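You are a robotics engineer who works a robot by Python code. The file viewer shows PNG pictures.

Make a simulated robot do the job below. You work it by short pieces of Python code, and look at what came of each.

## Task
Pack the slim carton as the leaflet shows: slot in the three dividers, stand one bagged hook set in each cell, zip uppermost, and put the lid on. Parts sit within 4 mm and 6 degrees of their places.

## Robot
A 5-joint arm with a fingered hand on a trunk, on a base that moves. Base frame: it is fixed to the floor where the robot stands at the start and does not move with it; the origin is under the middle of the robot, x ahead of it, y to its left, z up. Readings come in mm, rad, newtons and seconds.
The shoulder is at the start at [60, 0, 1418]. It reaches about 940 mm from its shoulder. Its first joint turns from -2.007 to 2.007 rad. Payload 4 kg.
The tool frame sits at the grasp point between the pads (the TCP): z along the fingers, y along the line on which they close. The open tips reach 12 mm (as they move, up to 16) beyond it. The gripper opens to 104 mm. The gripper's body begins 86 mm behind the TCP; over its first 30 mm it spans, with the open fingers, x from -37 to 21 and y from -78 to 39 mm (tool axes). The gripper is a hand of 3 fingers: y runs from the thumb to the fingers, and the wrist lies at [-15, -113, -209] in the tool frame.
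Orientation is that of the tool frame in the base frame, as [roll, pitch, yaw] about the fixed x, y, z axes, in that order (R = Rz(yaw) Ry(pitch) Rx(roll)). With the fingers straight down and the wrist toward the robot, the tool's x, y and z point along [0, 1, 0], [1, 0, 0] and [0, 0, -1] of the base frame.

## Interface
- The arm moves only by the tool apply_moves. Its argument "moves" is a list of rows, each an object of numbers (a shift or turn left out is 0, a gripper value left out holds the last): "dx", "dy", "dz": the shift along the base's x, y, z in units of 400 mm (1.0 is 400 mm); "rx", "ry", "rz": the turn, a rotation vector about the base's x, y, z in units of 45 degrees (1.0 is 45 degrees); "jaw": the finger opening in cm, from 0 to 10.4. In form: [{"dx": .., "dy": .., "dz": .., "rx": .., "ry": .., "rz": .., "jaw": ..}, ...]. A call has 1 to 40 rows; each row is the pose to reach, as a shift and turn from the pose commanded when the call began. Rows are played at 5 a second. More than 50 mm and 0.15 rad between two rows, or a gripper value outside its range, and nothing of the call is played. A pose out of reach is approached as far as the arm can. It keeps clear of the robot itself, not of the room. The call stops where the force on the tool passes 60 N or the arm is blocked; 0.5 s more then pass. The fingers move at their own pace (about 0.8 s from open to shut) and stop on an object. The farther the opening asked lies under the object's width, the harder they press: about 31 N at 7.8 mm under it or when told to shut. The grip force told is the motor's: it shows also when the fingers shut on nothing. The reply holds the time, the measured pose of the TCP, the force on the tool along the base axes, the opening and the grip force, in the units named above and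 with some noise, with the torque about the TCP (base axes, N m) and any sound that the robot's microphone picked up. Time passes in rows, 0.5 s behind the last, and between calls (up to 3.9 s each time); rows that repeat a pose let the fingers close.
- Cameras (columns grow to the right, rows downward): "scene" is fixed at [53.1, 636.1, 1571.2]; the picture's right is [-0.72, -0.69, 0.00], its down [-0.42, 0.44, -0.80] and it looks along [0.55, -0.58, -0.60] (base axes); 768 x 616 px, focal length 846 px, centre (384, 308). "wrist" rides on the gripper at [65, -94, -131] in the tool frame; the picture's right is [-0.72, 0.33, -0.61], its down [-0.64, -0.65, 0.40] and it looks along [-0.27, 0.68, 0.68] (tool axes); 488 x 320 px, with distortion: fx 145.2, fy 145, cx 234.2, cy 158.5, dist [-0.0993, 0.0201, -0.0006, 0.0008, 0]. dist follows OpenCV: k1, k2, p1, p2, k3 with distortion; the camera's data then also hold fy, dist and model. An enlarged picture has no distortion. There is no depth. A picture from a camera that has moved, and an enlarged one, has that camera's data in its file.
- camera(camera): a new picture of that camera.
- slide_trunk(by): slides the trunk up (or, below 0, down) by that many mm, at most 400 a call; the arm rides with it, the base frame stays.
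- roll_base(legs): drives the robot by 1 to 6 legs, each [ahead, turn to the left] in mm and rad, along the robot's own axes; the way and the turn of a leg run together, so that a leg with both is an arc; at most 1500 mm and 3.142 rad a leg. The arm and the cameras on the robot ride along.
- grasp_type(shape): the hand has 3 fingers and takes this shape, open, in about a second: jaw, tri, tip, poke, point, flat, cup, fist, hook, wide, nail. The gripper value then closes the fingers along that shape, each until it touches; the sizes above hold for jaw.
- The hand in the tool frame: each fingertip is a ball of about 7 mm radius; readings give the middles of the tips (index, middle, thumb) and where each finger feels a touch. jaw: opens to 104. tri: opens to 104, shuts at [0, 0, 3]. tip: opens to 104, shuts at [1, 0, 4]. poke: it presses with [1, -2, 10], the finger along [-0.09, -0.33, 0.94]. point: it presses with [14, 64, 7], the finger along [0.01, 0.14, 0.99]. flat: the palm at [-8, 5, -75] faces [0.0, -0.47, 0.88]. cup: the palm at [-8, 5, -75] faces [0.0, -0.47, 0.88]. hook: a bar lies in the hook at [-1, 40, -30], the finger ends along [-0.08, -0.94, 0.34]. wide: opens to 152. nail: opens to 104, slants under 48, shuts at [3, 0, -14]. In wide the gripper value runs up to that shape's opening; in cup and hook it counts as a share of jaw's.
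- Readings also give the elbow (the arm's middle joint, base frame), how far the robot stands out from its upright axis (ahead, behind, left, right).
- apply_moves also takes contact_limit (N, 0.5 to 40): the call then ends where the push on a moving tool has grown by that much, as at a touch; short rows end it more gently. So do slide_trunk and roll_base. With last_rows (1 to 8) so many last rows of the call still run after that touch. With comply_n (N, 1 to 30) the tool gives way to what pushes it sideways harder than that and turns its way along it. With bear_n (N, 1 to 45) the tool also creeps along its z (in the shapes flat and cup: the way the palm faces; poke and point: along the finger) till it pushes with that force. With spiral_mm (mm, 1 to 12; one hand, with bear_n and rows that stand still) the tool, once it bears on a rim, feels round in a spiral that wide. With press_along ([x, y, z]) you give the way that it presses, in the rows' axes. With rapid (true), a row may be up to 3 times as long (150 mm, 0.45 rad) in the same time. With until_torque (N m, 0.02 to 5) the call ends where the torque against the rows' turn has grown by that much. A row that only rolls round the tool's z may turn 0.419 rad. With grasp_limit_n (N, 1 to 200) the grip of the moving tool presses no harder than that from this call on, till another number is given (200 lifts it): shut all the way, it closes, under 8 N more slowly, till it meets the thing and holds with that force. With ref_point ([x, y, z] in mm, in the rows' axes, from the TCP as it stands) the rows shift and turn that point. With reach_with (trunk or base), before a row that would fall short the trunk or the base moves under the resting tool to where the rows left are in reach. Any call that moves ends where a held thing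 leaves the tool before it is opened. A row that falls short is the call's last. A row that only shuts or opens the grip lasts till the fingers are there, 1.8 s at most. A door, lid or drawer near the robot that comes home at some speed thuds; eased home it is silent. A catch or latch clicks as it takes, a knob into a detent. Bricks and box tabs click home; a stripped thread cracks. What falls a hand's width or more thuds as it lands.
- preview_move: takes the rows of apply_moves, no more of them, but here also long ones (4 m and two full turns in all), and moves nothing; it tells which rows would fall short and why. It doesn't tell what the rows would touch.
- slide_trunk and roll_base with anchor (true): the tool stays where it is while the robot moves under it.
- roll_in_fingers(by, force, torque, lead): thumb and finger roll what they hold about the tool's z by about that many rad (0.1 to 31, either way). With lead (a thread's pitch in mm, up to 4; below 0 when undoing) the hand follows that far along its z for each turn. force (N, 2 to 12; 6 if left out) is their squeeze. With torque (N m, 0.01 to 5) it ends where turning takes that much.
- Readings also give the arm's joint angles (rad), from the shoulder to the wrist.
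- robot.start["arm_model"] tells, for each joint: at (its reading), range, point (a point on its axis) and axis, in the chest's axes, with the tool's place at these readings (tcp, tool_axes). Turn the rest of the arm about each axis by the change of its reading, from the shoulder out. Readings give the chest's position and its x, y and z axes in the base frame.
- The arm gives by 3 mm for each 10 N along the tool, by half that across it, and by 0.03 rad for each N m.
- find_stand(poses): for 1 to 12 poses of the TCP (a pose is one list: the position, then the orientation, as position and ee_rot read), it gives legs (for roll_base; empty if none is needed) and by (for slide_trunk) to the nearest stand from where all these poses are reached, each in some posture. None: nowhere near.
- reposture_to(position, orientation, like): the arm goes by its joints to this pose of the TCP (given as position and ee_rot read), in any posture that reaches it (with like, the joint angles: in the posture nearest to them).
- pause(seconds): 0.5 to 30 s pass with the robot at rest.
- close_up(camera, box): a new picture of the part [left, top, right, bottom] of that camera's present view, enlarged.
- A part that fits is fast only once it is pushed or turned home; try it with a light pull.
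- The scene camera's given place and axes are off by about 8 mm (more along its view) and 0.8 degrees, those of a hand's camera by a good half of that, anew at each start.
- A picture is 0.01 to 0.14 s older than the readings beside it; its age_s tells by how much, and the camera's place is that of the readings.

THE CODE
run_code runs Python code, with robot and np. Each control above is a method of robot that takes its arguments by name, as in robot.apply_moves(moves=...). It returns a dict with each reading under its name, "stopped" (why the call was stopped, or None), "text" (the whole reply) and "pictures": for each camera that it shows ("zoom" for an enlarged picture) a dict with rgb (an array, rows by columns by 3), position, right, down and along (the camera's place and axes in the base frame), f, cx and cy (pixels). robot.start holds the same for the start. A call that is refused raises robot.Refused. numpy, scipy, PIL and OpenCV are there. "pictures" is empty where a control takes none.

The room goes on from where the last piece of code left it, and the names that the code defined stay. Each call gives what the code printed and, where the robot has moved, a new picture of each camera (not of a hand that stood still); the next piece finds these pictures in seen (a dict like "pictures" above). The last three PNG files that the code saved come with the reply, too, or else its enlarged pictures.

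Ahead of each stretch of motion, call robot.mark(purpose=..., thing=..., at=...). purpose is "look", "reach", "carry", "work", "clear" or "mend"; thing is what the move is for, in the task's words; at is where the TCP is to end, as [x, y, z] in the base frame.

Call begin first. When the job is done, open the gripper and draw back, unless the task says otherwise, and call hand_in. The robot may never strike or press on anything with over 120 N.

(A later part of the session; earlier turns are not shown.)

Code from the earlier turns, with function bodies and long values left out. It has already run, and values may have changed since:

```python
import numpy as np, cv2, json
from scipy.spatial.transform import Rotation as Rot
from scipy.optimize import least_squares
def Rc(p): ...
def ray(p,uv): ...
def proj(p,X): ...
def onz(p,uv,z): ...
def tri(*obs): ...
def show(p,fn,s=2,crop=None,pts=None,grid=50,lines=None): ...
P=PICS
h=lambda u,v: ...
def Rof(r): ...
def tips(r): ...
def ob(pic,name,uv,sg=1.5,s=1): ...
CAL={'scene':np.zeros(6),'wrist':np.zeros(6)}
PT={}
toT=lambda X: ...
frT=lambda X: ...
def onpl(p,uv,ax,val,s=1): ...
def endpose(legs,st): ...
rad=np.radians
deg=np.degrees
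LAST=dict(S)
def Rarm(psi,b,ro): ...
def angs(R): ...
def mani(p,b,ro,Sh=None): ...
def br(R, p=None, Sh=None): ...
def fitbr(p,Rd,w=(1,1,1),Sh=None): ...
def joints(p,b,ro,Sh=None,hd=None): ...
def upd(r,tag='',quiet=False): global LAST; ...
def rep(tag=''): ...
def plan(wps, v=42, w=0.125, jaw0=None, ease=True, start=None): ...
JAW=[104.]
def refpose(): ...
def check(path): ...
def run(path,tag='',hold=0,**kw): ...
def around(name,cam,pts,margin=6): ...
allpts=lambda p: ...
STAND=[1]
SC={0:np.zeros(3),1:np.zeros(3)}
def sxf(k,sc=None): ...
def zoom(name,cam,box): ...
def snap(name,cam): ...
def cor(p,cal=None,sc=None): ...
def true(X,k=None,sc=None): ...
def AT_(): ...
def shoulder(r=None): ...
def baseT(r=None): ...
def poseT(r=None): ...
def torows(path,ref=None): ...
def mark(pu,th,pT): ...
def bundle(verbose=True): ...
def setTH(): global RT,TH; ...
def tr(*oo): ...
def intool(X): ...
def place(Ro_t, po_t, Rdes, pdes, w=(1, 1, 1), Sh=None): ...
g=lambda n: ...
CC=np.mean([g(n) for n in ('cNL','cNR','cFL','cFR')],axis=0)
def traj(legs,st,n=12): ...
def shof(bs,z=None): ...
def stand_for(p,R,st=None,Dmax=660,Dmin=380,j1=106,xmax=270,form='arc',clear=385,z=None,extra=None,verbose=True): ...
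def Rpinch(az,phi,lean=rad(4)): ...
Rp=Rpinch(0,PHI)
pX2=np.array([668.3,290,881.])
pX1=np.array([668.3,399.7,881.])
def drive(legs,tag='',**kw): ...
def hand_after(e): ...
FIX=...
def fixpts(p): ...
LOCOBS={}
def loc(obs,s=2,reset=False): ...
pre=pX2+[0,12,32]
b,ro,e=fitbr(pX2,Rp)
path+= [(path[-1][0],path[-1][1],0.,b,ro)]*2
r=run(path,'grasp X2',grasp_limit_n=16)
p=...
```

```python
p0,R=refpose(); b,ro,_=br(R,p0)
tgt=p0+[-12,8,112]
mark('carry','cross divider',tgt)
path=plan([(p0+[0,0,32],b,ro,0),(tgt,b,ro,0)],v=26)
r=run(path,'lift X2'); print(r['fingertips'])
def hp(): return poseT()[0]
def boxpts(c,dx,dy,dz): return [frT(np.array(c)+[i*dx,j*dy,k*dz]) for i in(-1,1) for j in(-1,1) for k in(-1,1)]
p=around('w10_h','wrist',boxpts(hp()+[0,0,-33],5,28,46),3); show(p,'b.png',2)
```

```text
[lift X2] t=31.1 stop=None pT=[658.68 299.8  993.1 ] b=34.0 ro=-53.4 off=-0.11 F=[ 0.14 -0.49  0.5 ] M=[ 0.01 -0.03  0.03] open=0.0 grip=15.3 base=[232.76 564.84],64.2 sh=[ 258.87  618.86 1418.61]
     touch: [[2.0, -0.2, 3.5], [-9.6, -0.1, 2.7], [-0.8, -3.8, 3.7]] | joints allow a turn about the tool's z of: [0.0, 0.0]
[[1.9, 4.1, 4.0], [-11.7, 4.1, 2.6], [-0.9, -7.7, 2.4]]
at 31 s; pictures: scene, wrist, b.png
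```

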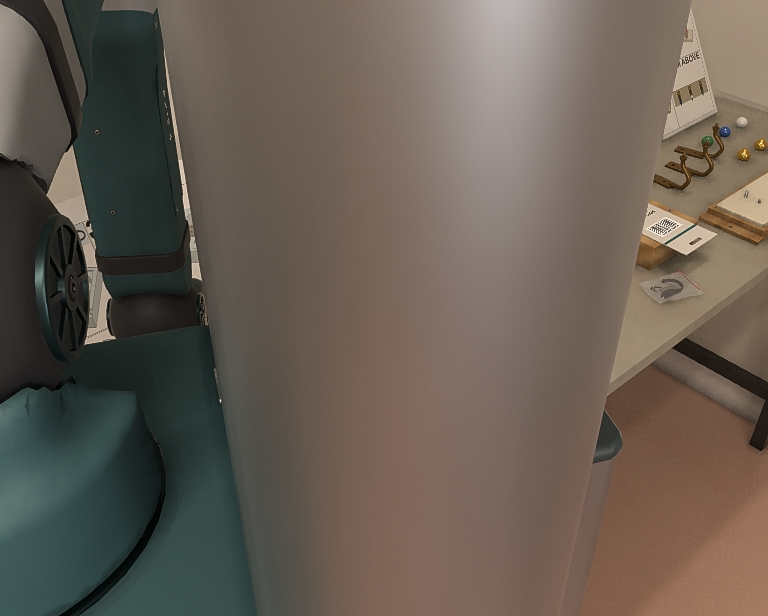

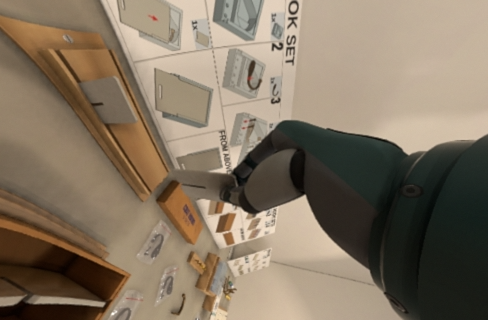

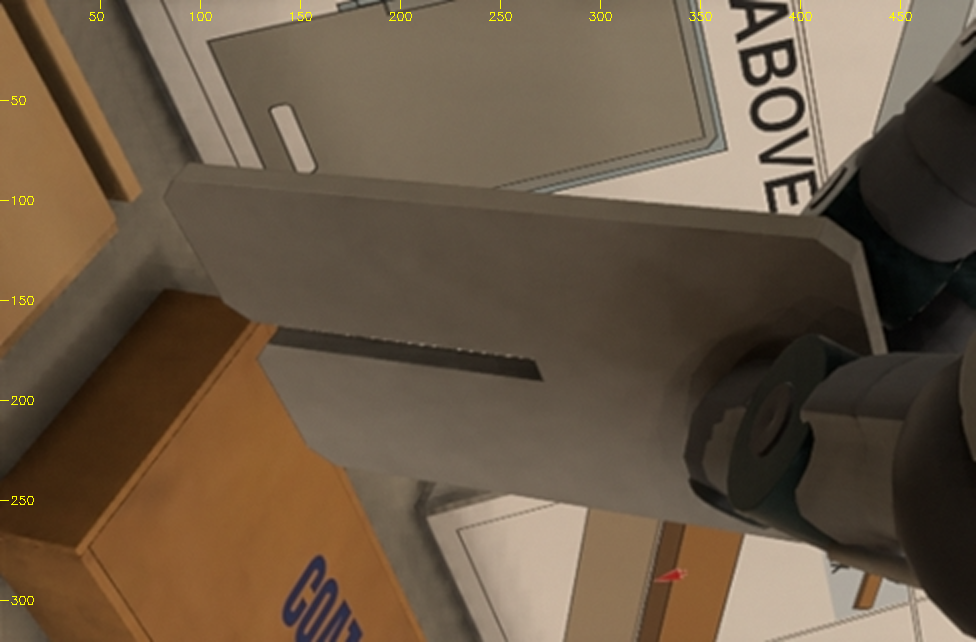

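```python
HW,HH,HT=24.55,83.7,1.25
XM=dict(lb_u=(-HT,HW,3),lb_l=(-HT,HW-3,0),sl_o=(-HT,4.8,0),sl_i=(-HT,1.8,3),sr_i=(-HT,-1.8,3),sr_o=(-HT,-4.8,0),rb_l=(-HT,3-HW,0),rb_u=(-HT,-HW,3),st_l=(-HT,1.8,42),st_r=(-HT,-1.8,42),lt_l=(-HT,HW,HH-3),lt_u=(-HT,HW-3,HH),rt_l=(-HT,-HW,HH-3),rt_u=(-HT,3-HW,HH),B_lb_u=(HT,HW,3),B_lt_l=(HT,HW,HH-3),B_lt_u=(HT,HW-3,HH),B_rb_u=(HT,-HW,3),B_rb_l=(HT,3-HW,0),B_lb_l=(HT,HW-3,0),B_rt_l=(HT,-HW,HH-3),B_rt_u=(HT,3-HW,HH))
def pnp(model,obs,R0_,t0,prior=None):
    # obs: {pic:(scale,{name:uv})}; returns the object's axes and origin in table axes
    def res(x,det=False):
        R=Rot.from_rotvec(x[:3]).as_matrix()@R0_; t=x[3:]; r=[];D=[]
        for q,(s,d) in obs.items():
            c=cor(P[q])
            for n,uv in d.items():
                X=frT(R@np.array(model[n])+t); e=proj(c,X)[0]-(np.array(uv)+.5)/s; k=np.linalg.norm(X-c['position'])/P[q]['f']; r+=list(e*k/.3); D.append((n,np.round(e*k,1).tolist()))
        if prior: r+=list(prior(R,t))
        return D if det else np.array(r)
    so=least_squares(res,np.r_[0,0,0,t0],x_scale='jac',loss='soft_l1',f_scale=2); sd=np.sqrt(np.diag(np.linalg.inv(so.jac.T@so.jac)))
    R=Rot.from_rotvec(so.x[:3]).as_matrix()@R0_
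    print('pnp cost',round(so.cost,1),'t',so.x[3:],'+-',sd[3:],'rot',deg(so.x[:3]),'+-',deg(sd[:3]),[d for d in res(so.x,True) if np.hypot(*d[1])>.5]); return R,so.x[3:]
def pinchprior(R,t):
    p,Rt=poseT(); tp=np.array(LAST['fingertips']); c=p+Rt@(tp[2]/2+(tp[0]+tp[1])/4); return [((c-t)@R[:,0])/0.7]
Rx,tx=pnp(XM,{'w10_h':(2,dict(lb_u=(183,180),lb_l=(164,199),sl_o=(224,303),sr_i=(272,343),sr_o=(258,362),rb_l=(309,448),rb_u=(343,467),st_l=(534,360),st_r=(543,381),lt_l=(816,238),lt_u=(850,263),B_lb_u=(191,163),B_lt_l=(826,219),B_lt_u=(861,242)))},np.eye(3),hp()+[0,0,-75],pinchprior)
p,R=refpose(); Ro=R.T@Rx; po=R.T@(tx-p)
print('tips on the plate',(toT(true(tips(LAST)))-tx)@Rx)
Rz90=Rot.from_euler('z',np.pi/2).as_matrix()
Rq=Rz90@Ro.T; pq=np.array([CC[0],378.1,835])-Rq@po; print(pq,deg(angs(Rq)))
for f in ('arc','2arc'): l,e=stand_for(pq,Rq,form=f,Dmax=675)
```

```text
pnp cost 11.1 t [658.79 289.66 921.23] +- [0.33 0.43 0.38] rot [-4.95 -1.69 -0.94] +- [0.22 0.27 0.36] [('lb_u', [-0.7, 0.0]), ('lb_l', [0.5, -0.1]), ('rb_u', [-0.7, -0.0])]
tips on the plate [[ 6.2   3.35 68.25]
 [ 6.62 -6.7  77.51]
 [-5.57  1.2  70.8 ]]
[521.96 380.   907.44] [ 56.77  38.21 -49.55]
no stand arc
2arc legs [(np.float64(-339.7), np.float64(12.4)), (np.float64(-544.6), np.float64(24.8))] end [ 109.93 -294.87] 101.5 az 56.8 D 675 leg 385
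at 31 s; pictures: none, as the robot has not moved
```

```python
l,e=stand_for(pq,Rq,form='arc',Dmax=665,z=shoulder()[2]-120)
print(hand_after(e))
mark('carry','cross divider',hand_after(e))
r=upd(robot.slide_trunk(by=-120,anchor=True),'trunk')
r=drive(l,'stand 3a'); print(r.get('touch'))
p=around('w11','wrist',[PT[n] for n in ('cNR','cFR','cFL','zBr','zCr','lNR','zAl')],10); show(p,'a.png',2,pts=fixpts(p))
```

```text
arc legs [(np.float64(-895.8), np.float64(34.1))] end [  98.76 -307.56] 98.3 az 56.8 D 637 leg 385
[ 600.03 -288.11  993.1 ]
[trunk] t=33.4 stop=None pT=[658.29 299.66 993.4 ] b=34.0 ro=-53.3 off=-0.27 F=[-0.68 -0.26  0.4 ] M=[-0.02 -0.01 -0.01] open=0.0 grip=15.8 base=[231.   564.29],64.2 sh=[ 257.11  618.32 1299.5 ]
     touch: [[5.7, 0.0, 3.8], [-11.0, 0.7, 3.0], [1.3, -3.0, 3.1]]
[stand 3a] t=38.2 stop=None pT=[ 601.79 -277.19  993.7 ] b=34.0 ro=-53.5 off=0.05 F=[-0.36  0.67  0.2 ] M=[ 0.01  0.01 -0.01] open=0.0 grip=16.4 base=[ 100.78 -296.35],98.3 sh=[  92.1  -236.98 1299.28]
     touch: [[6.9, -0.5, 3.4], [-11.0, 0.9, 2.9], [0.8, -2.5, 3.2]]
[[6.9, -0.5, 3.4], [-11.0, 0.9, 2.9], [0.8, -2.5, 3.2]]
at 38 s; pictures: scene, wrist, a.png
```

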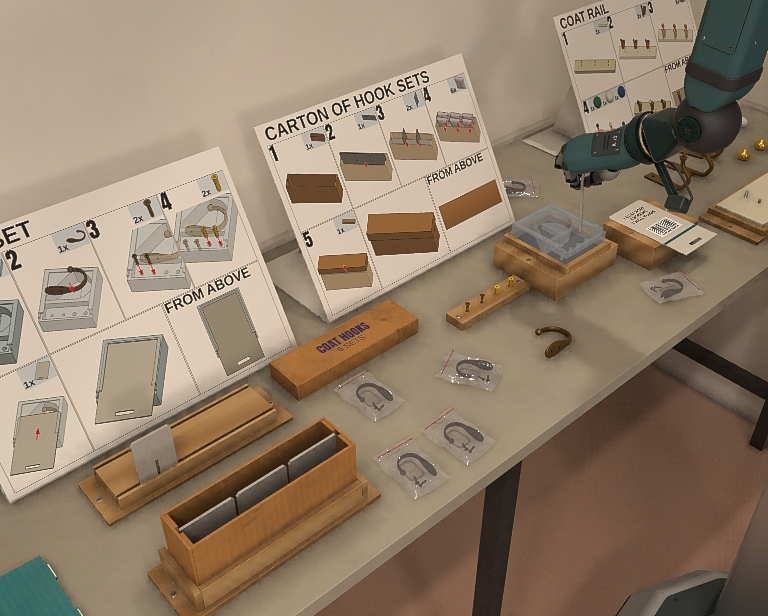

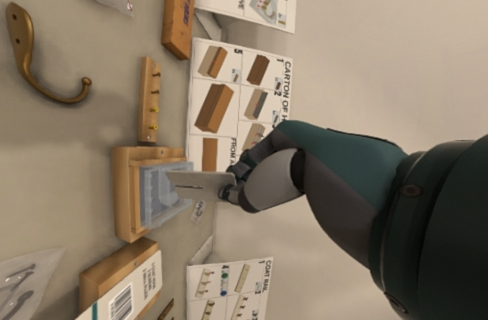

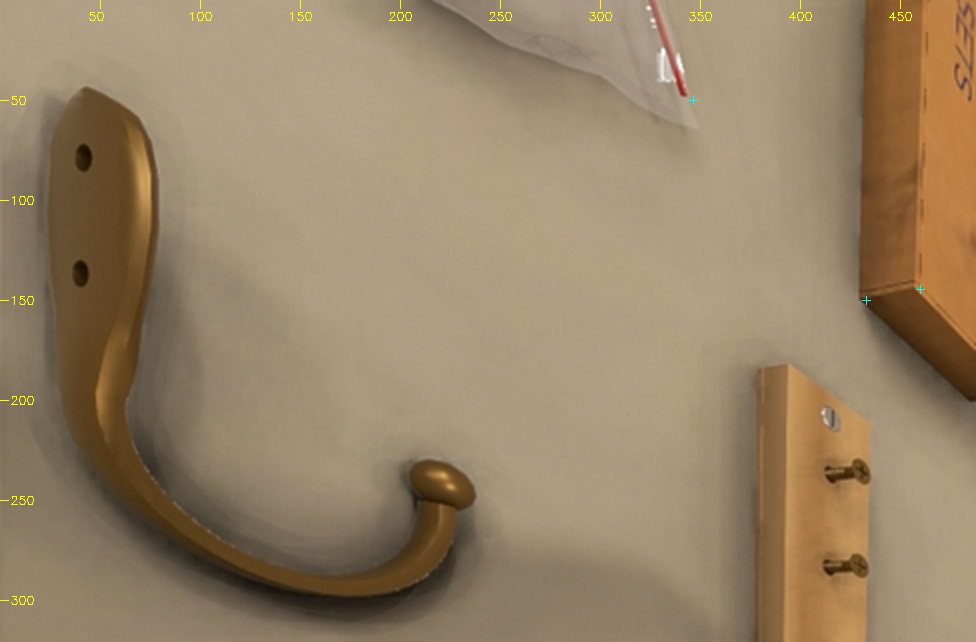

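```python
snap('w11_full','wrist');snap('s11','scene');S11=dict(LAST)
p=zoom('w11_E','wrist',[165,180,240,250]); show(p,'a.png',2)
p=zoom('w11_F','wrist',[0,140,200,320]); show(p,'b.png',2)
p=zoom('s11_mid','scene',[490,150,720,370]); show(p,'c.png',1)
p=zoom('w11_h','wrist',[160,150,250,215])
p=zoom('w11_top','wrist',[90,0,260,150])
```

```text
at 38 s; pictures: a.png, b.png, c.png
```

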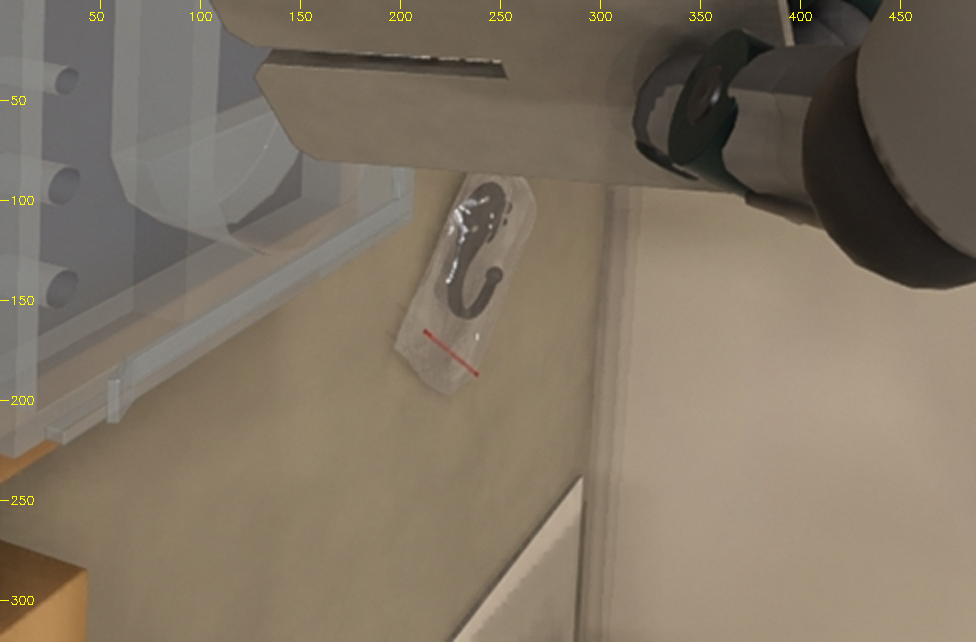

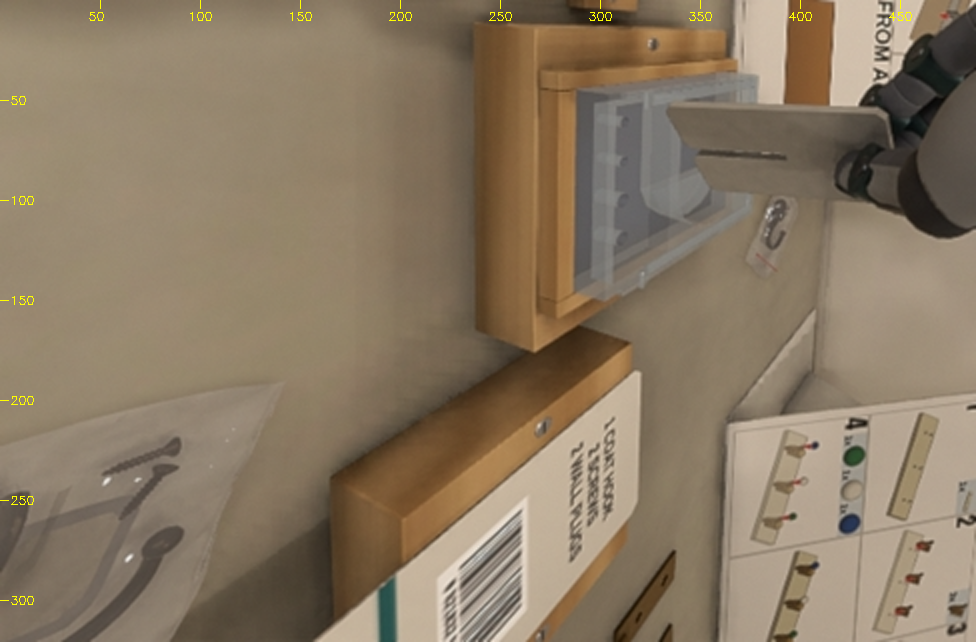

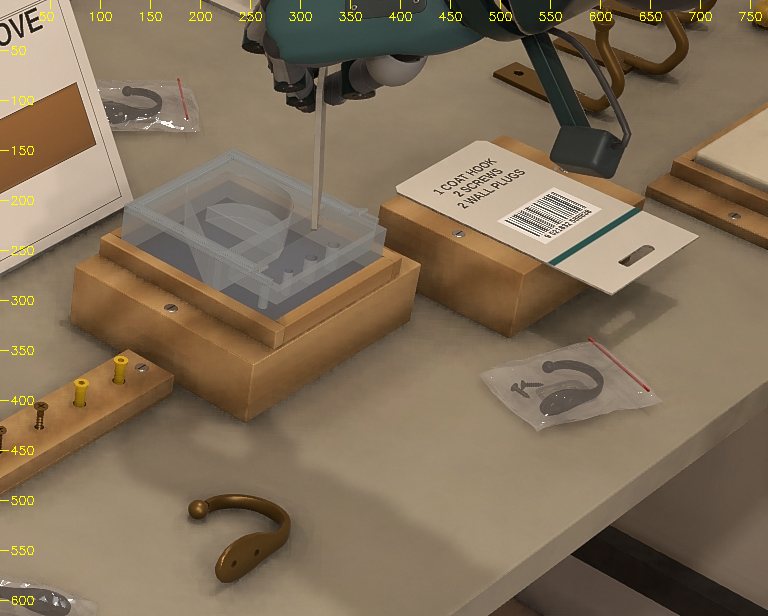

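```python
tq,b,ro,e=place(Ro,po,Rz90,[CC[0],378.1,906]); print(tq,e,joints(tq,b,ro))
path=plan([([575,60,1000],None,None,0),(tq+[3,-45,15],b,ro,0),(tq,b,ro,0)],v=44)
mark('carry','cross divider',tq)
r=run(path,'X2 over slot'); print(r['fingertips'])
p=around('w12','wrist',[PT[n] for n in ('cNR','cFR','cFL','cNL')]+[frT(tq)],5); show(p,'a.png',2,pts=fixpts(p))
p=around('w12_h','wrist',boxpts([CC[0],378,935],28,8,50),3); show(p,'b.png',2,pts=fixpts(p))
p=around('s12_h','scene',boxpts([CC[0],378,940],28,8,50),8); show(p,'c.png',1,pts=fixpts(p))
```

```text
[521.8  380.13 978.43] [-0.09 -0.13 -0.19] (array([ 0.73,  1.18,  1.25, -0.19, -0.87]), np.float64(606.4450566734432))
[X2 over slot] t=42.1 stop=None pT=[523.91 379.44 977.1 ] b=38.3 ro=-49.8 off=0.03 F=[-1.2 -0.  -0.1] M=[-0.02 -0.    0.01] open=0.0 grip=15.7 base=[ 100.71 -296.75],98.3 sh=[  92.02 -237.39 1299.3 ]
     touch: [[3.0, 0.8, 4.2], [-11.4, -1.5, 2.1], [1.6, -2.6, 3.7]] | joints allow a turn about the tool's z of: [0.0, 0.0]
[[3.3, 4.6, 3.9], [-11.6, 4.5, 3.4], [1.7, -6.4, 1.7]]
at 42 s; pictures: scene, wrist, a.png, b.png, c.png
```

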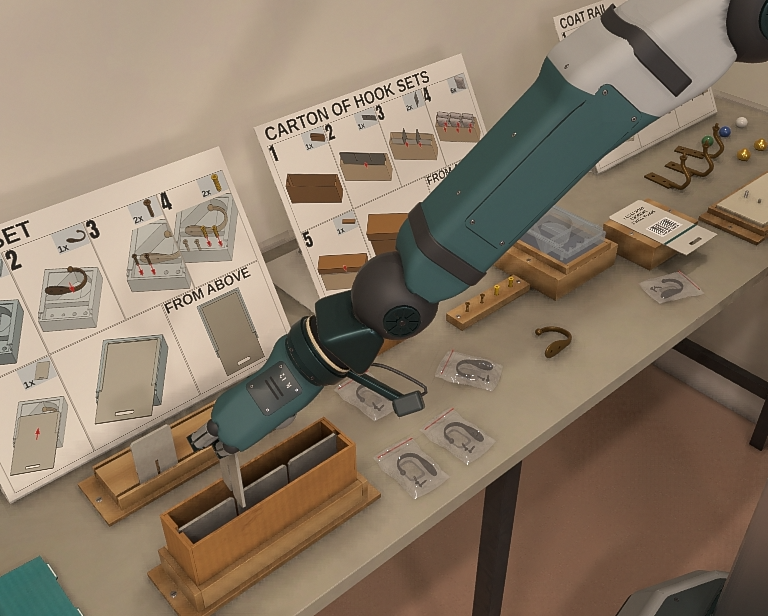

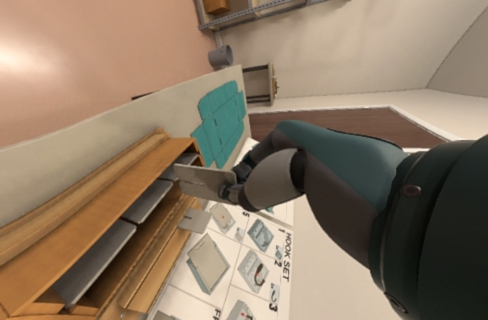

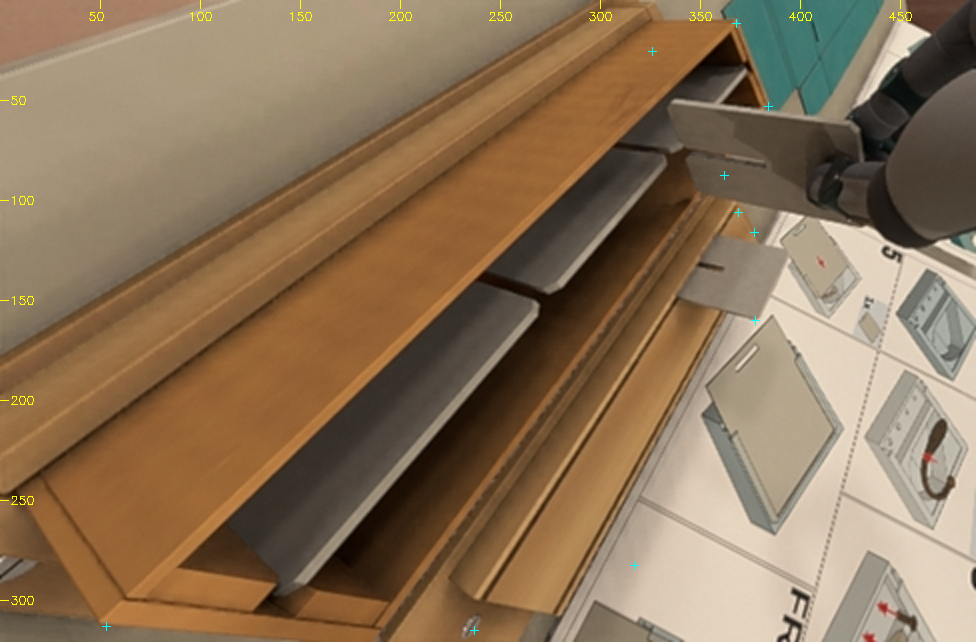

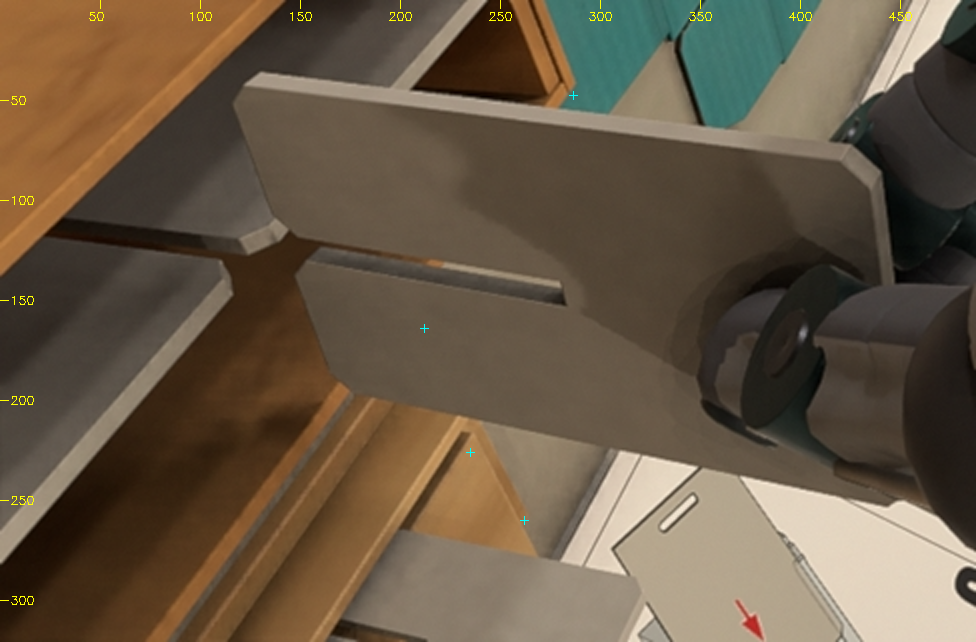

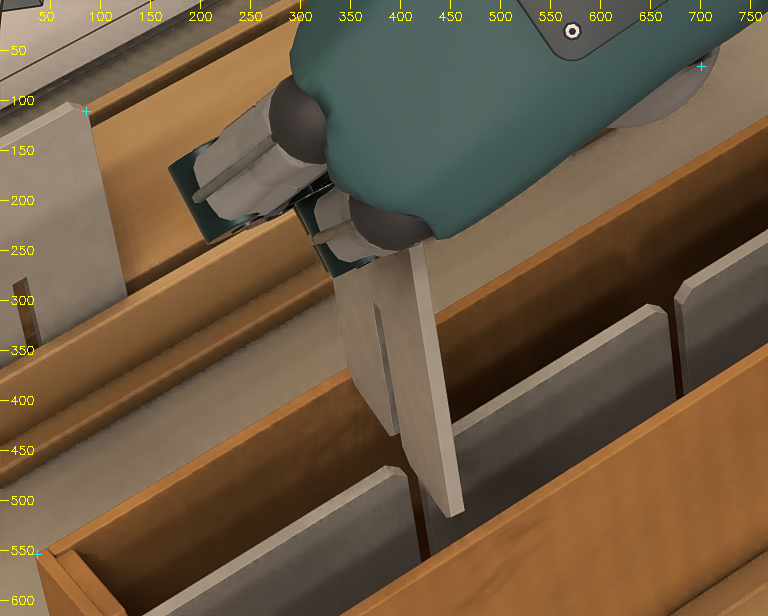

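```python
XM.update(B_sr_o=(HT,-4.8,0),B_sl_o=(HT,4.8,0),B_st_r=(HT,-1.8,42),B_st_l=(HT,1.8,42))
loc({'w12':dict(cNL=(733,20),cNR=(102,621),cFR=(382,643),X1r=(753,318),scrRR=(471,626)),'w12_h':dict(cFL=(575,86))})
wo=(2,dict(lb_u=(246,85),lb_l=(233,103),sl_o=(274,207),sl_i=(297,236),sr_i=(313,260),sr_o=(296,275),rb_l=(335,374),rb_u=(354,393),st_l=(561,283),st_r=(567,306),lt_l=(840,162),lt_u=(870,190),B_lb_u=(260,72),B_lt_l=(849,145),B_lt_u=(881,173),rt_l=(888,506)))
Rx,tx=pnp(XM,{'w12_h':wo},Rz90,hp()+[0,0,-72],pinchprior)
Rx,tx=pnp(XM,{'w12_h':wo,'s12_h':(1,dict(B_lb_u=(449,518),lb_u=(464,511),B_sr_o=(391,436),B_st_r=(374,302)))},Rz90,hp()+[0,0,-72],pinchprior)
print('LD slot',tr(('w12_h',(247,254),2),('s12_h',(387,466),1)),[onpl('w12_h',uv,0,CC[0]-1.25,2) for uv in [(241,239),(273,217),(220,261),(222,279)]],[onpl('s12_h',uv,0,CC[0]-1.25) for uv in [(393,471),(406,475),(654,309),(667,313)]])
p,R=refpose(); Ro=R.T@Rx; po=R.T@(tx-p)
print('tips on the plate',(toT(true(tips(LAST)))-tx)@Rx)
print(place(Ro,po,Rz90,[CC[0],378.1,898]),p)
```

```text
loc cost 13.8 tcp moved by [ 1.15 -0.56 -0.  ] dyaw -0.09 +- 0.16 [('cNL', [1.3, -0.1]), ('cNR', [0.7, -0.3]), ('cFR', [-5.0, 0.9]), ('X1r', [0.6, -1.1]), ('scrRR', [1.7, 0.2]), ('cFL', [-0.6, -0.0])]
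pnp cost 12.5 t [522.54 379.16 902.98] +- [0.3  0.25 0.32] rot [ 1.19  2.15 -8.06] +- [0.24 0.19 0.31] [('sl_o', [0.1, 1.1]), ('sr_i', [-0.7, -0.1]), ('rb_l', [-0.5, -0.3])]
pnp cost 21.0 t [523.15 379.74 902.24] +- [0.15 0.12 0.15] rot [ 0.96  2.35 -8.35] +- [0.19 0.16 0.29] [('sl_o', [0.1, 1.0]), ('sr_i', [-0.7, -0.2]), ('rb_l', [-0.7, -0.4]), ('B_lb_u', [0.5, -0.5]), ('B_st_r', [-0.1, -0.7])]
LD slot (array([529.81, 381.25, 890.67]), [0.8, 0.8]) [array([524.62, 379.9 , 892.72]), array([524.62, 384.37, 894.69]), array([524.62, 375.77, 892.49]), array([524.62, 372.9 , 895.19])] [array([524.62, 382.94, 896.12]), array([524.62, 380.19, 892.7 ]), array([524.62, 316.41, 896.44]), array([524.62, 313.27, 892.88])]
tips on the plate [[ 4.97  2.22 69.81]
 [ 7.17 -8.82 79.59]
 [-5.83  0.02 72.43]]
(array([521.63, 380.81, 972.72]), np.float64(0.6643319583284871), np.float64(-0.9900866273053048), array([-1.6 , -2.45, -3.5 ])) [525.06 378.88 977.1 ]
at 42 s; pictures: none, as the robot has not moved
```

```python
ppin=po+Ro@np.array([0,0,72.])
wp=[]
for z,w,pt,dz in [(897,(1,1,.35),po,0),(885,(1,1,.35),po,0),(868,(1,1,.45),(po+ppin)/2,36),(850,(1,.6,.8),ppin,72),(835,(1,.35,1),ppin,72)]:
    q,b,ro,e=place(Ro,pt,Rz90,[CC[0],378.1,z+dz],w=w); wp.append((q,b,ro,0)); print(q,deg([b,ro]),e)
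mark('carry','cross divider',wp[-1][0])
path=plan(wp,v=6,w=.04,ease=False)
r=run(path,'X2 down',contact_limit=5); print(r['fingertips'])
p=around('w13_h','wrist',boxpts([CC[0],378,900],28,25,25),3); show(p,'b.png',2,pts=fixpts(p))
p=around('s13_h','scene',boxpts([CC[0],378,900],28,25,25),12); show(p,'c.png',1,pts=fixpts(p))
```

```text
[524.16 379.08 971.86] [ 37.92 -53.75] [-0.3  -0.5  -5.69]
[524.16 379.08 959.86] [ 37.92 -53.75] [-0.3  -0.5  -5.69]
[524.27 379.   942.85] [ 37.93 -54.18] [-0.48 -0.78 -5.42]
[524.57 378.66 924.79] [ 36.79 -57.73] [-0.93 -3.8  -3.15]
[524.41 378.61 909.72] [ 35.   -60.72] [-0.62 -6.81 -1.3 ]
[X2 down] t=45.8 stop=stopped in row 13: the force on the tool changed by as much as was asked; the commanded pose now lies on the row's line, as far along as the tool got pT=[522.88 378.6  915.2 ] b=35.1 ro=-60.3 off=0.19 F=[-0.39  1.07  1.8 ] M=[-0.02  0.02 -0.02] open=0.0 grip=15.4 base=[ 100.56 -296.73],98.2 sh=[  91.97 -237.35 1299.31]
     touch: [[3.3, 0.8, 3.1], [-10.0, -0.8, 3.6], [-0.5, -2.4, 2.7]] | joints allow a turn about the tool's z of: [0.0, 0.0] | stopped in row 13: the force on the tool changed by as much as was asked; the commanded pose now lies on the row's line, as far along as the tool got
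[[3.3, 4.6, 3.9], [-11.3, 5.2, 4.0], [-0.5, -7.3, 1.9]]
at 46 s; pictures: scene, wrist, b.png, c.png
```

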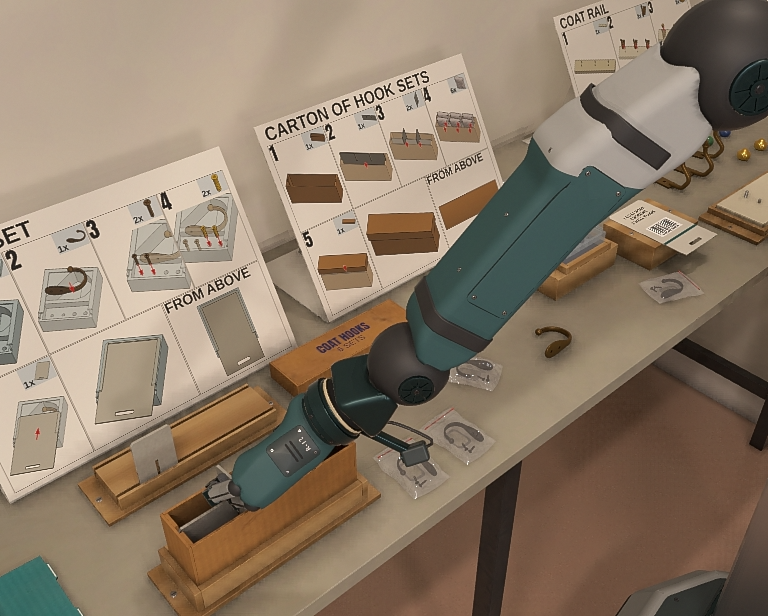

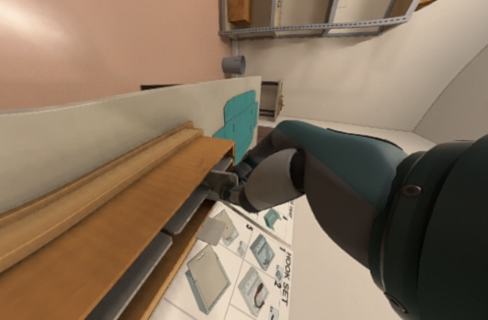

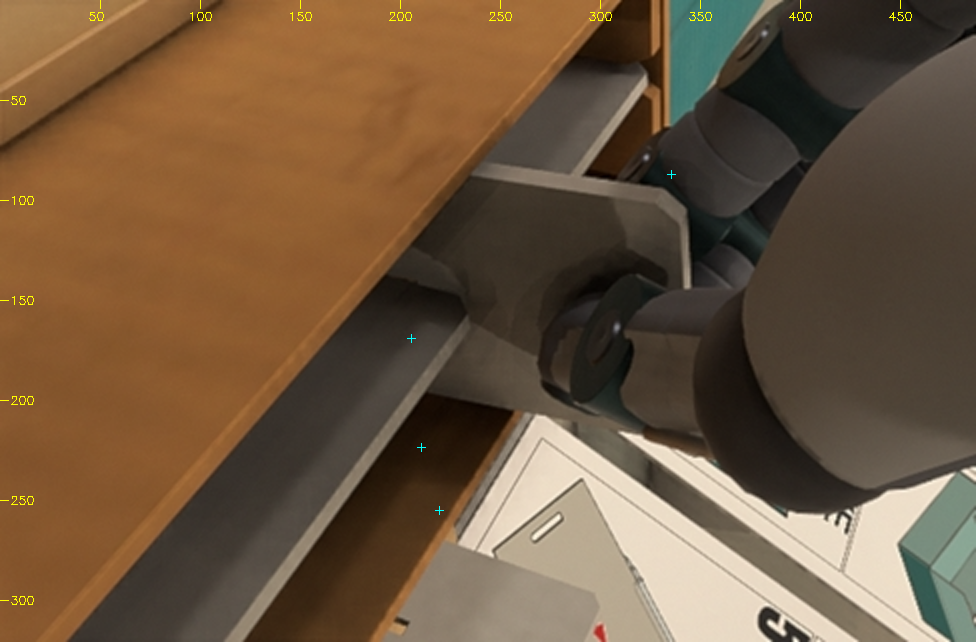

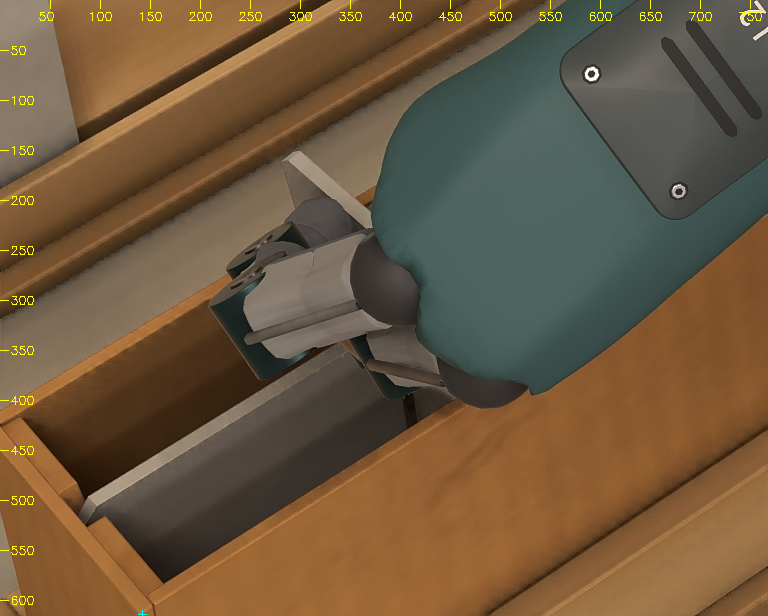

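```python
p,R=refpose(); b,ro,_=br(R,p)
mark('clear','cross divider',p+[-8,0,35])
path=[(p,R,9.,b,ro)]*2; JAW[0]=9
path+=plan([(p+[-1,0,12],b,ro,12),(p+[-8,0,35],b,ro,20)],v=15)
r=run(path,'X2 release')
p=around('s14','scene',boxpts([CC[0],378,890],28,35,10),12); show(p,'a.png',1,pts=fixpts(p))
p=around('w14','wrist',boxpts([CC[0],378,890],28,35,10),4); show(p,'b.png',2,pts=fixpts(p))
```

```text
[X2 release] t=48.0 stop=None pT=[514.96 377.26 947.7 ] b=35.6 ro=-59.9 off=0.06 F=[-0.22  0.18 -0.4 ] M=[ 0.03 -0.01  0.  ] open=20.0 grip=0.2 base=[ 100.75 -296.62],98.2 sh=[  92.16 -237.24 1299.3 ]
     joints allow a turn about the tool's z of: [0.0, 0.0]
at 48 s; pictures: scene, wrist, a.png, b.png
```

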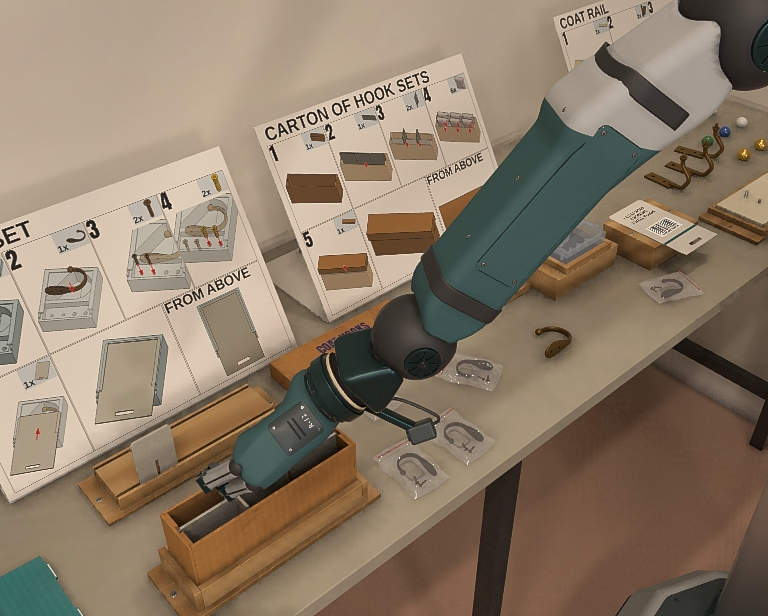

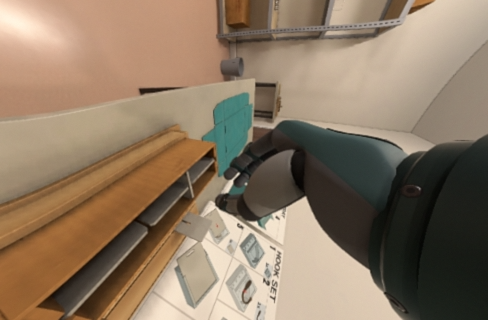

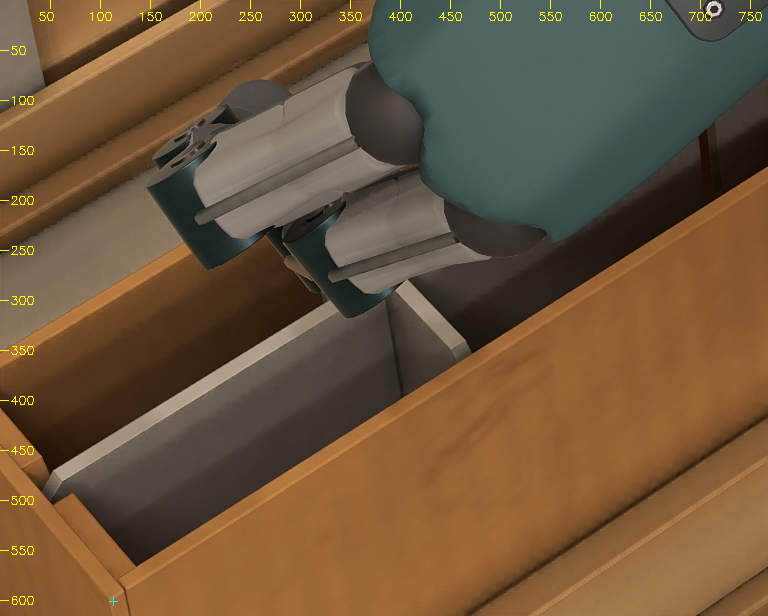

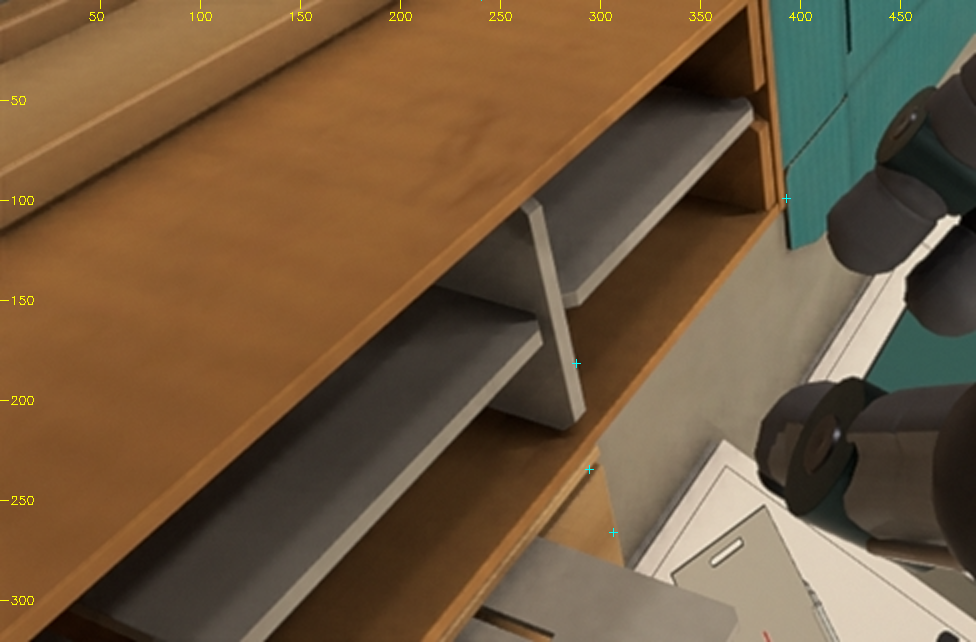

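```python
def yawof(pic,a,b,z,s=1):
    A,B=onpl(pic,a,2,z,s),onpl(pic,b,2,z,s); d=B-A; print(pic,A,B,'yaw',round(deg(np.arctan2(d[1],d[0])),1))
yawof('w14',(531,215),(575,421),895,2);yawof('w14',(542,205),(585,411),895,2)
yawof('s14',(451,349),(396,289),895);yawof('s14',(463,341),(407,280),895)
for f in ('arc',): l,e=stand_for(pX1,Rp,form=f)
print(hand_after(e))
b0=baseT();p0=hp()
for q in traj(l,b0,8): print(q[:2],hand_after(q))
```

```text
w14 [506.64 374.44 895.  ] [549.73 373.77 895.  ] yaw -0.9
w14 [506.65 377.13 895.  ] [550.11 376.56 895.  ] yaw -0.8
s14 [505.48 377.61 895.  ] [522.79 377.31 895.  ] yaw -1.0
s14 [505.56 375.09 895.  ] [523.21 374.76 895.  ] yaw -1.1
arc legs [(np.float64(990.6), np.float64(-35.0))] end [258.08 665.85] 63.2 az -37.6 D 413 leg 386
[984.09 979.84 947.7 ]
[ 100.75 -296.62] [514.96 377.26 947.7 ]
[  87.72 -173.51] [552.17 466.77 947.7 ]
[ 84.12 -49.77] [596.11 553.18 947.7 ]
[89.99 73.89] [646.52 635.98 947.7 ]
[105.28 196.73] [703.1  714.69 947.7 ]
[129.9  318.05] [765.53 788.85 947.7 ]
[163.72 437.14] [833.44 858.02 947.7 ]
[206.53 553.3 ] [906.44 921.81 947.7 ]
[258.08 665.85] [984.09 979.84 947.7 ]
at 48 s; pictures: none, as the robot has not moved
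```

```python
Rp=Rpinch(0,rad(43)); pX1=np.array([668.6,400,879.5])
l,e=stand_for(pX1,Rp,Dmin=430)
pre=pX1+[-8,25,62]
bp,rp,_=fitbr(pX1,Rp,Sh=shof(e))
def before(pT,e):
    b=baseT(); return Rot.from_euler('z',b[2]-e[2]).as_matrix()@(np.array(pT)-np.r_[e[:2],0])+np.r_[b[:2],0]
q=before(pre,e); print(q,deg([bp,rp]),joints(q,bp,rp))
path=plan([([515,200,960],None,None,20),(q,bp,rp,20)],v=46)
mark('reach','cross divider',pre)
r=run(path,'swing back')
print([hand_after(t)[:2] for t in traj(l,baseT(),6)])
r=drive(l,'stand 2b')
p=around('w15','wrist',[PT[n] for n in ('rNL','rNR','X1r','lNL','zCl','cFR')]+list(true(tips(LAST))),6); show(p,'a.png',2,pts=fixpts(p))
```

```text
arc legs [(np.float64(1003.6), np.float64(-33.5))] end [247.33 681.79] 64.7 az -38.1 D 430 leg 388
[ 587.1  -282.58  941.5 ] [ 33.5  -54.87] (array([ 1.77,  0.99,  2.22, -1.05, -0.96]), np.float64(376.31773252307715))
[swing back] t=51.7 stop=None pT=[ 587.4  -281.35  944.4 ] b=33.4 ro=-54.8 off=0.10 F=[0.49 0.14 0.5 ] M=[-0.01  0.02  0.02] open=20.0 grip=0.0 base=[ 100.76 -296.72],98.2 sh=[  92.17 -237.34 1299.31]
     joints allow a turn about the tool's z of: [0.0, 0.0]
[array([ 587.4 , -281.35]), array([ 570.73, -162.34]), array([565.72, -42.27]), array([572.42,  77.71]), array([590.76, 196.48]), array([620.58, 312.89]), array([661.58, 425.85])]
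[stand 2b] t=56.9 stop=None pT=[657.58 421.34 944.3 ] b=33.6 ro=-55.0 off=0.02 F=[-0.43  0.36 -0.1 ] M=[ 0.03 -0.06 -0.01] open=20.0 grip=0.0 base=[244.14 677.11],65.0 sh=[ 269.5   731.49 1299.33]
at 57 s; pictures: scene, wrist, a.png
```

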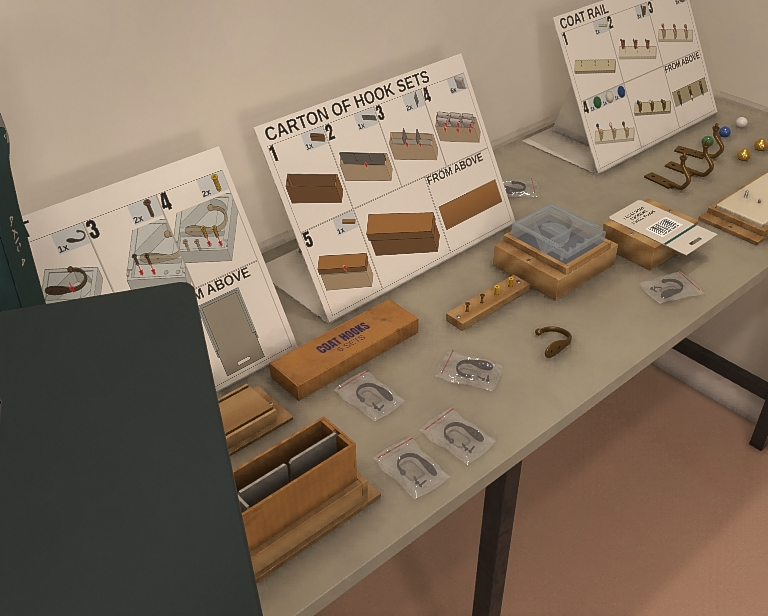

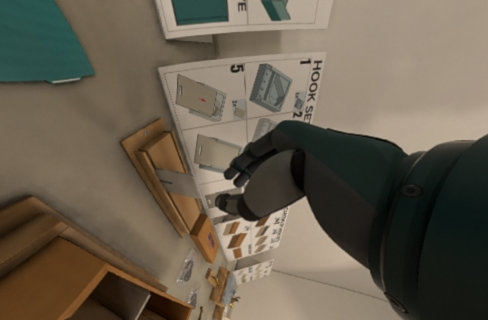

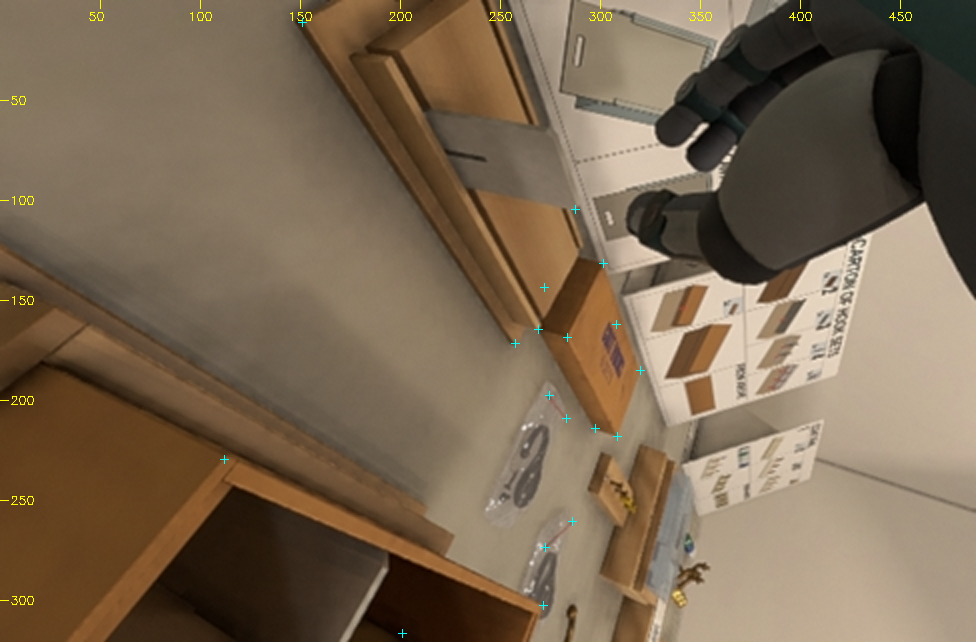

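```python
FIX.remove('X2r')
p=around('w15_r','wrist',[PT[n] for n in ('rNL','rFL','rNR','X1r','lNL')],5); show(p,'a.png',2,pts=fixpts(p))
loc({'w15':dict(cFL=(231,458),cFR=(546,606),rNR=(516,343),X1r=(575,209),lNL=(569,336),lNLb=(541,328),lNR=(619,435),rNL=(305,22))})
```

```text
loc cost 3.5 tcp moved by [-0.29  0.54  0.  ] dyaw 0.01 +- 0.15 [('cFL', [-0.0, 0.1]), ('cFR', [-0.8, -1.1]), ('rNR', [0.6, -0.0]), ('X1r', [0.6, -0.2]), ('lNL', [-0.4, 0.9]), ('lNLb', [-1.5, 0.2]), ('lNR', [-0.7, 0.1]), ('rNL', [-0.2, 0.3])]
at 57 s; pictures: a.png
```

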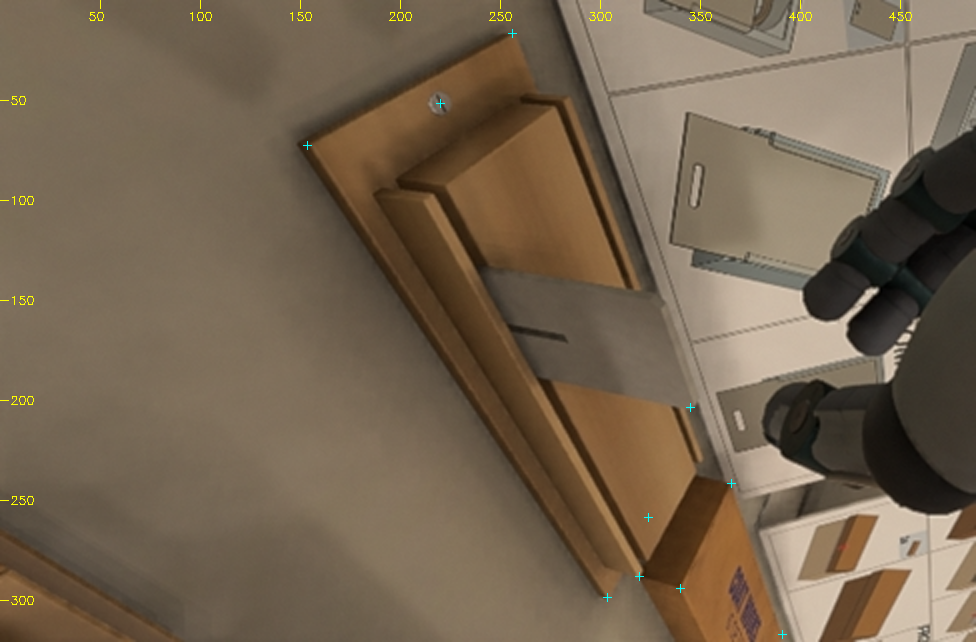

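```python
b,ro,e=fitbr(pX1,Rp); print(e)
pX1=np.array([669.2,399.5,879.])
mark('reach','cross divider',pX1)
path=plan([(pX1+[0,10,28],b,ro,20),(pX1+[0,3,10],b,ro,20),(pX1,b,ro,18)],v=20)
path+= [(path[-1][0],path[-1][1],0.,b,ro)]*2
r=run(path,'grasp X1',grasp_limit_n=24); print(r['fingertips'])
if len(r.get('touch',[]))>=2 and r['finger_force']>10:
    p0,R=refpose(); b,ro,_=br(R,p0)
    tgt=p0+[-12,8,114]
    mark('carry','cross divider',tgt)
    path=plan([(p0+[0,0,32],b,ro,0),(tgt,b,ro,0)],v=26)
    r=run(path,'lift X1'); print(r['fingertips'])
p=around('w16_h','wrist',boxpts(hp()+[0,0,-31],5,28,46),3); show(p,'b.png',2)
```

```text
[ 0.23 -0.18  0.39]
[grasp X1] t=59.7 stop=None pT=[671.86 400.58 878.9 ] b=33.5 ro=-54.5 off=-0.02 F=[ 0.08 -0.9  -0.4 ] M=[-0.02 -0.02  0.02] open=0.0 grip=24.2 base=[244.09 678.03],65.0 sh=[ 269.46  732.4  1299.3 ]
     mean force: [0.02, 0.05, 0.42] | touch: [[4.2, 0.3, 4.0], [-10.1, 0.8, 3.0], [0.4, -2.6, 2.7]] | joints allow a turn about the tool's z of: [0.0, 0.0]
[[6.5, 4.3, 3.7], [-10.5, 4.4, 3.2], [0.1, -6.7, 2.4]]
[lift X1] t=61.3 stop=None pT=[658.55 407.64 993.1 ] b=33.5 ro=-54.7 off=0.20 F=[-0.3  -0.03 -0.3 ] M=[ 0.01 -0.02 -0.01] open=0.0 grip=24.4 base=[244.8  677.98],65.0 sh=[ 270.17  732.35 1298.4 ]
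     touch: [[5.3, -0.3, 3.2], [-11.1, 0.9, 2.6], [-0.1, -3.1, 3.0]] | joints allow a turn about the tool's z of: [0.0, 0.0]
[[4.7, 3.6, 3.7], [-11.7, 5.9, 2.5], [0.1, -6.7, 2.4]]
at 61 s; pictures: scene, wrist, b.png
```

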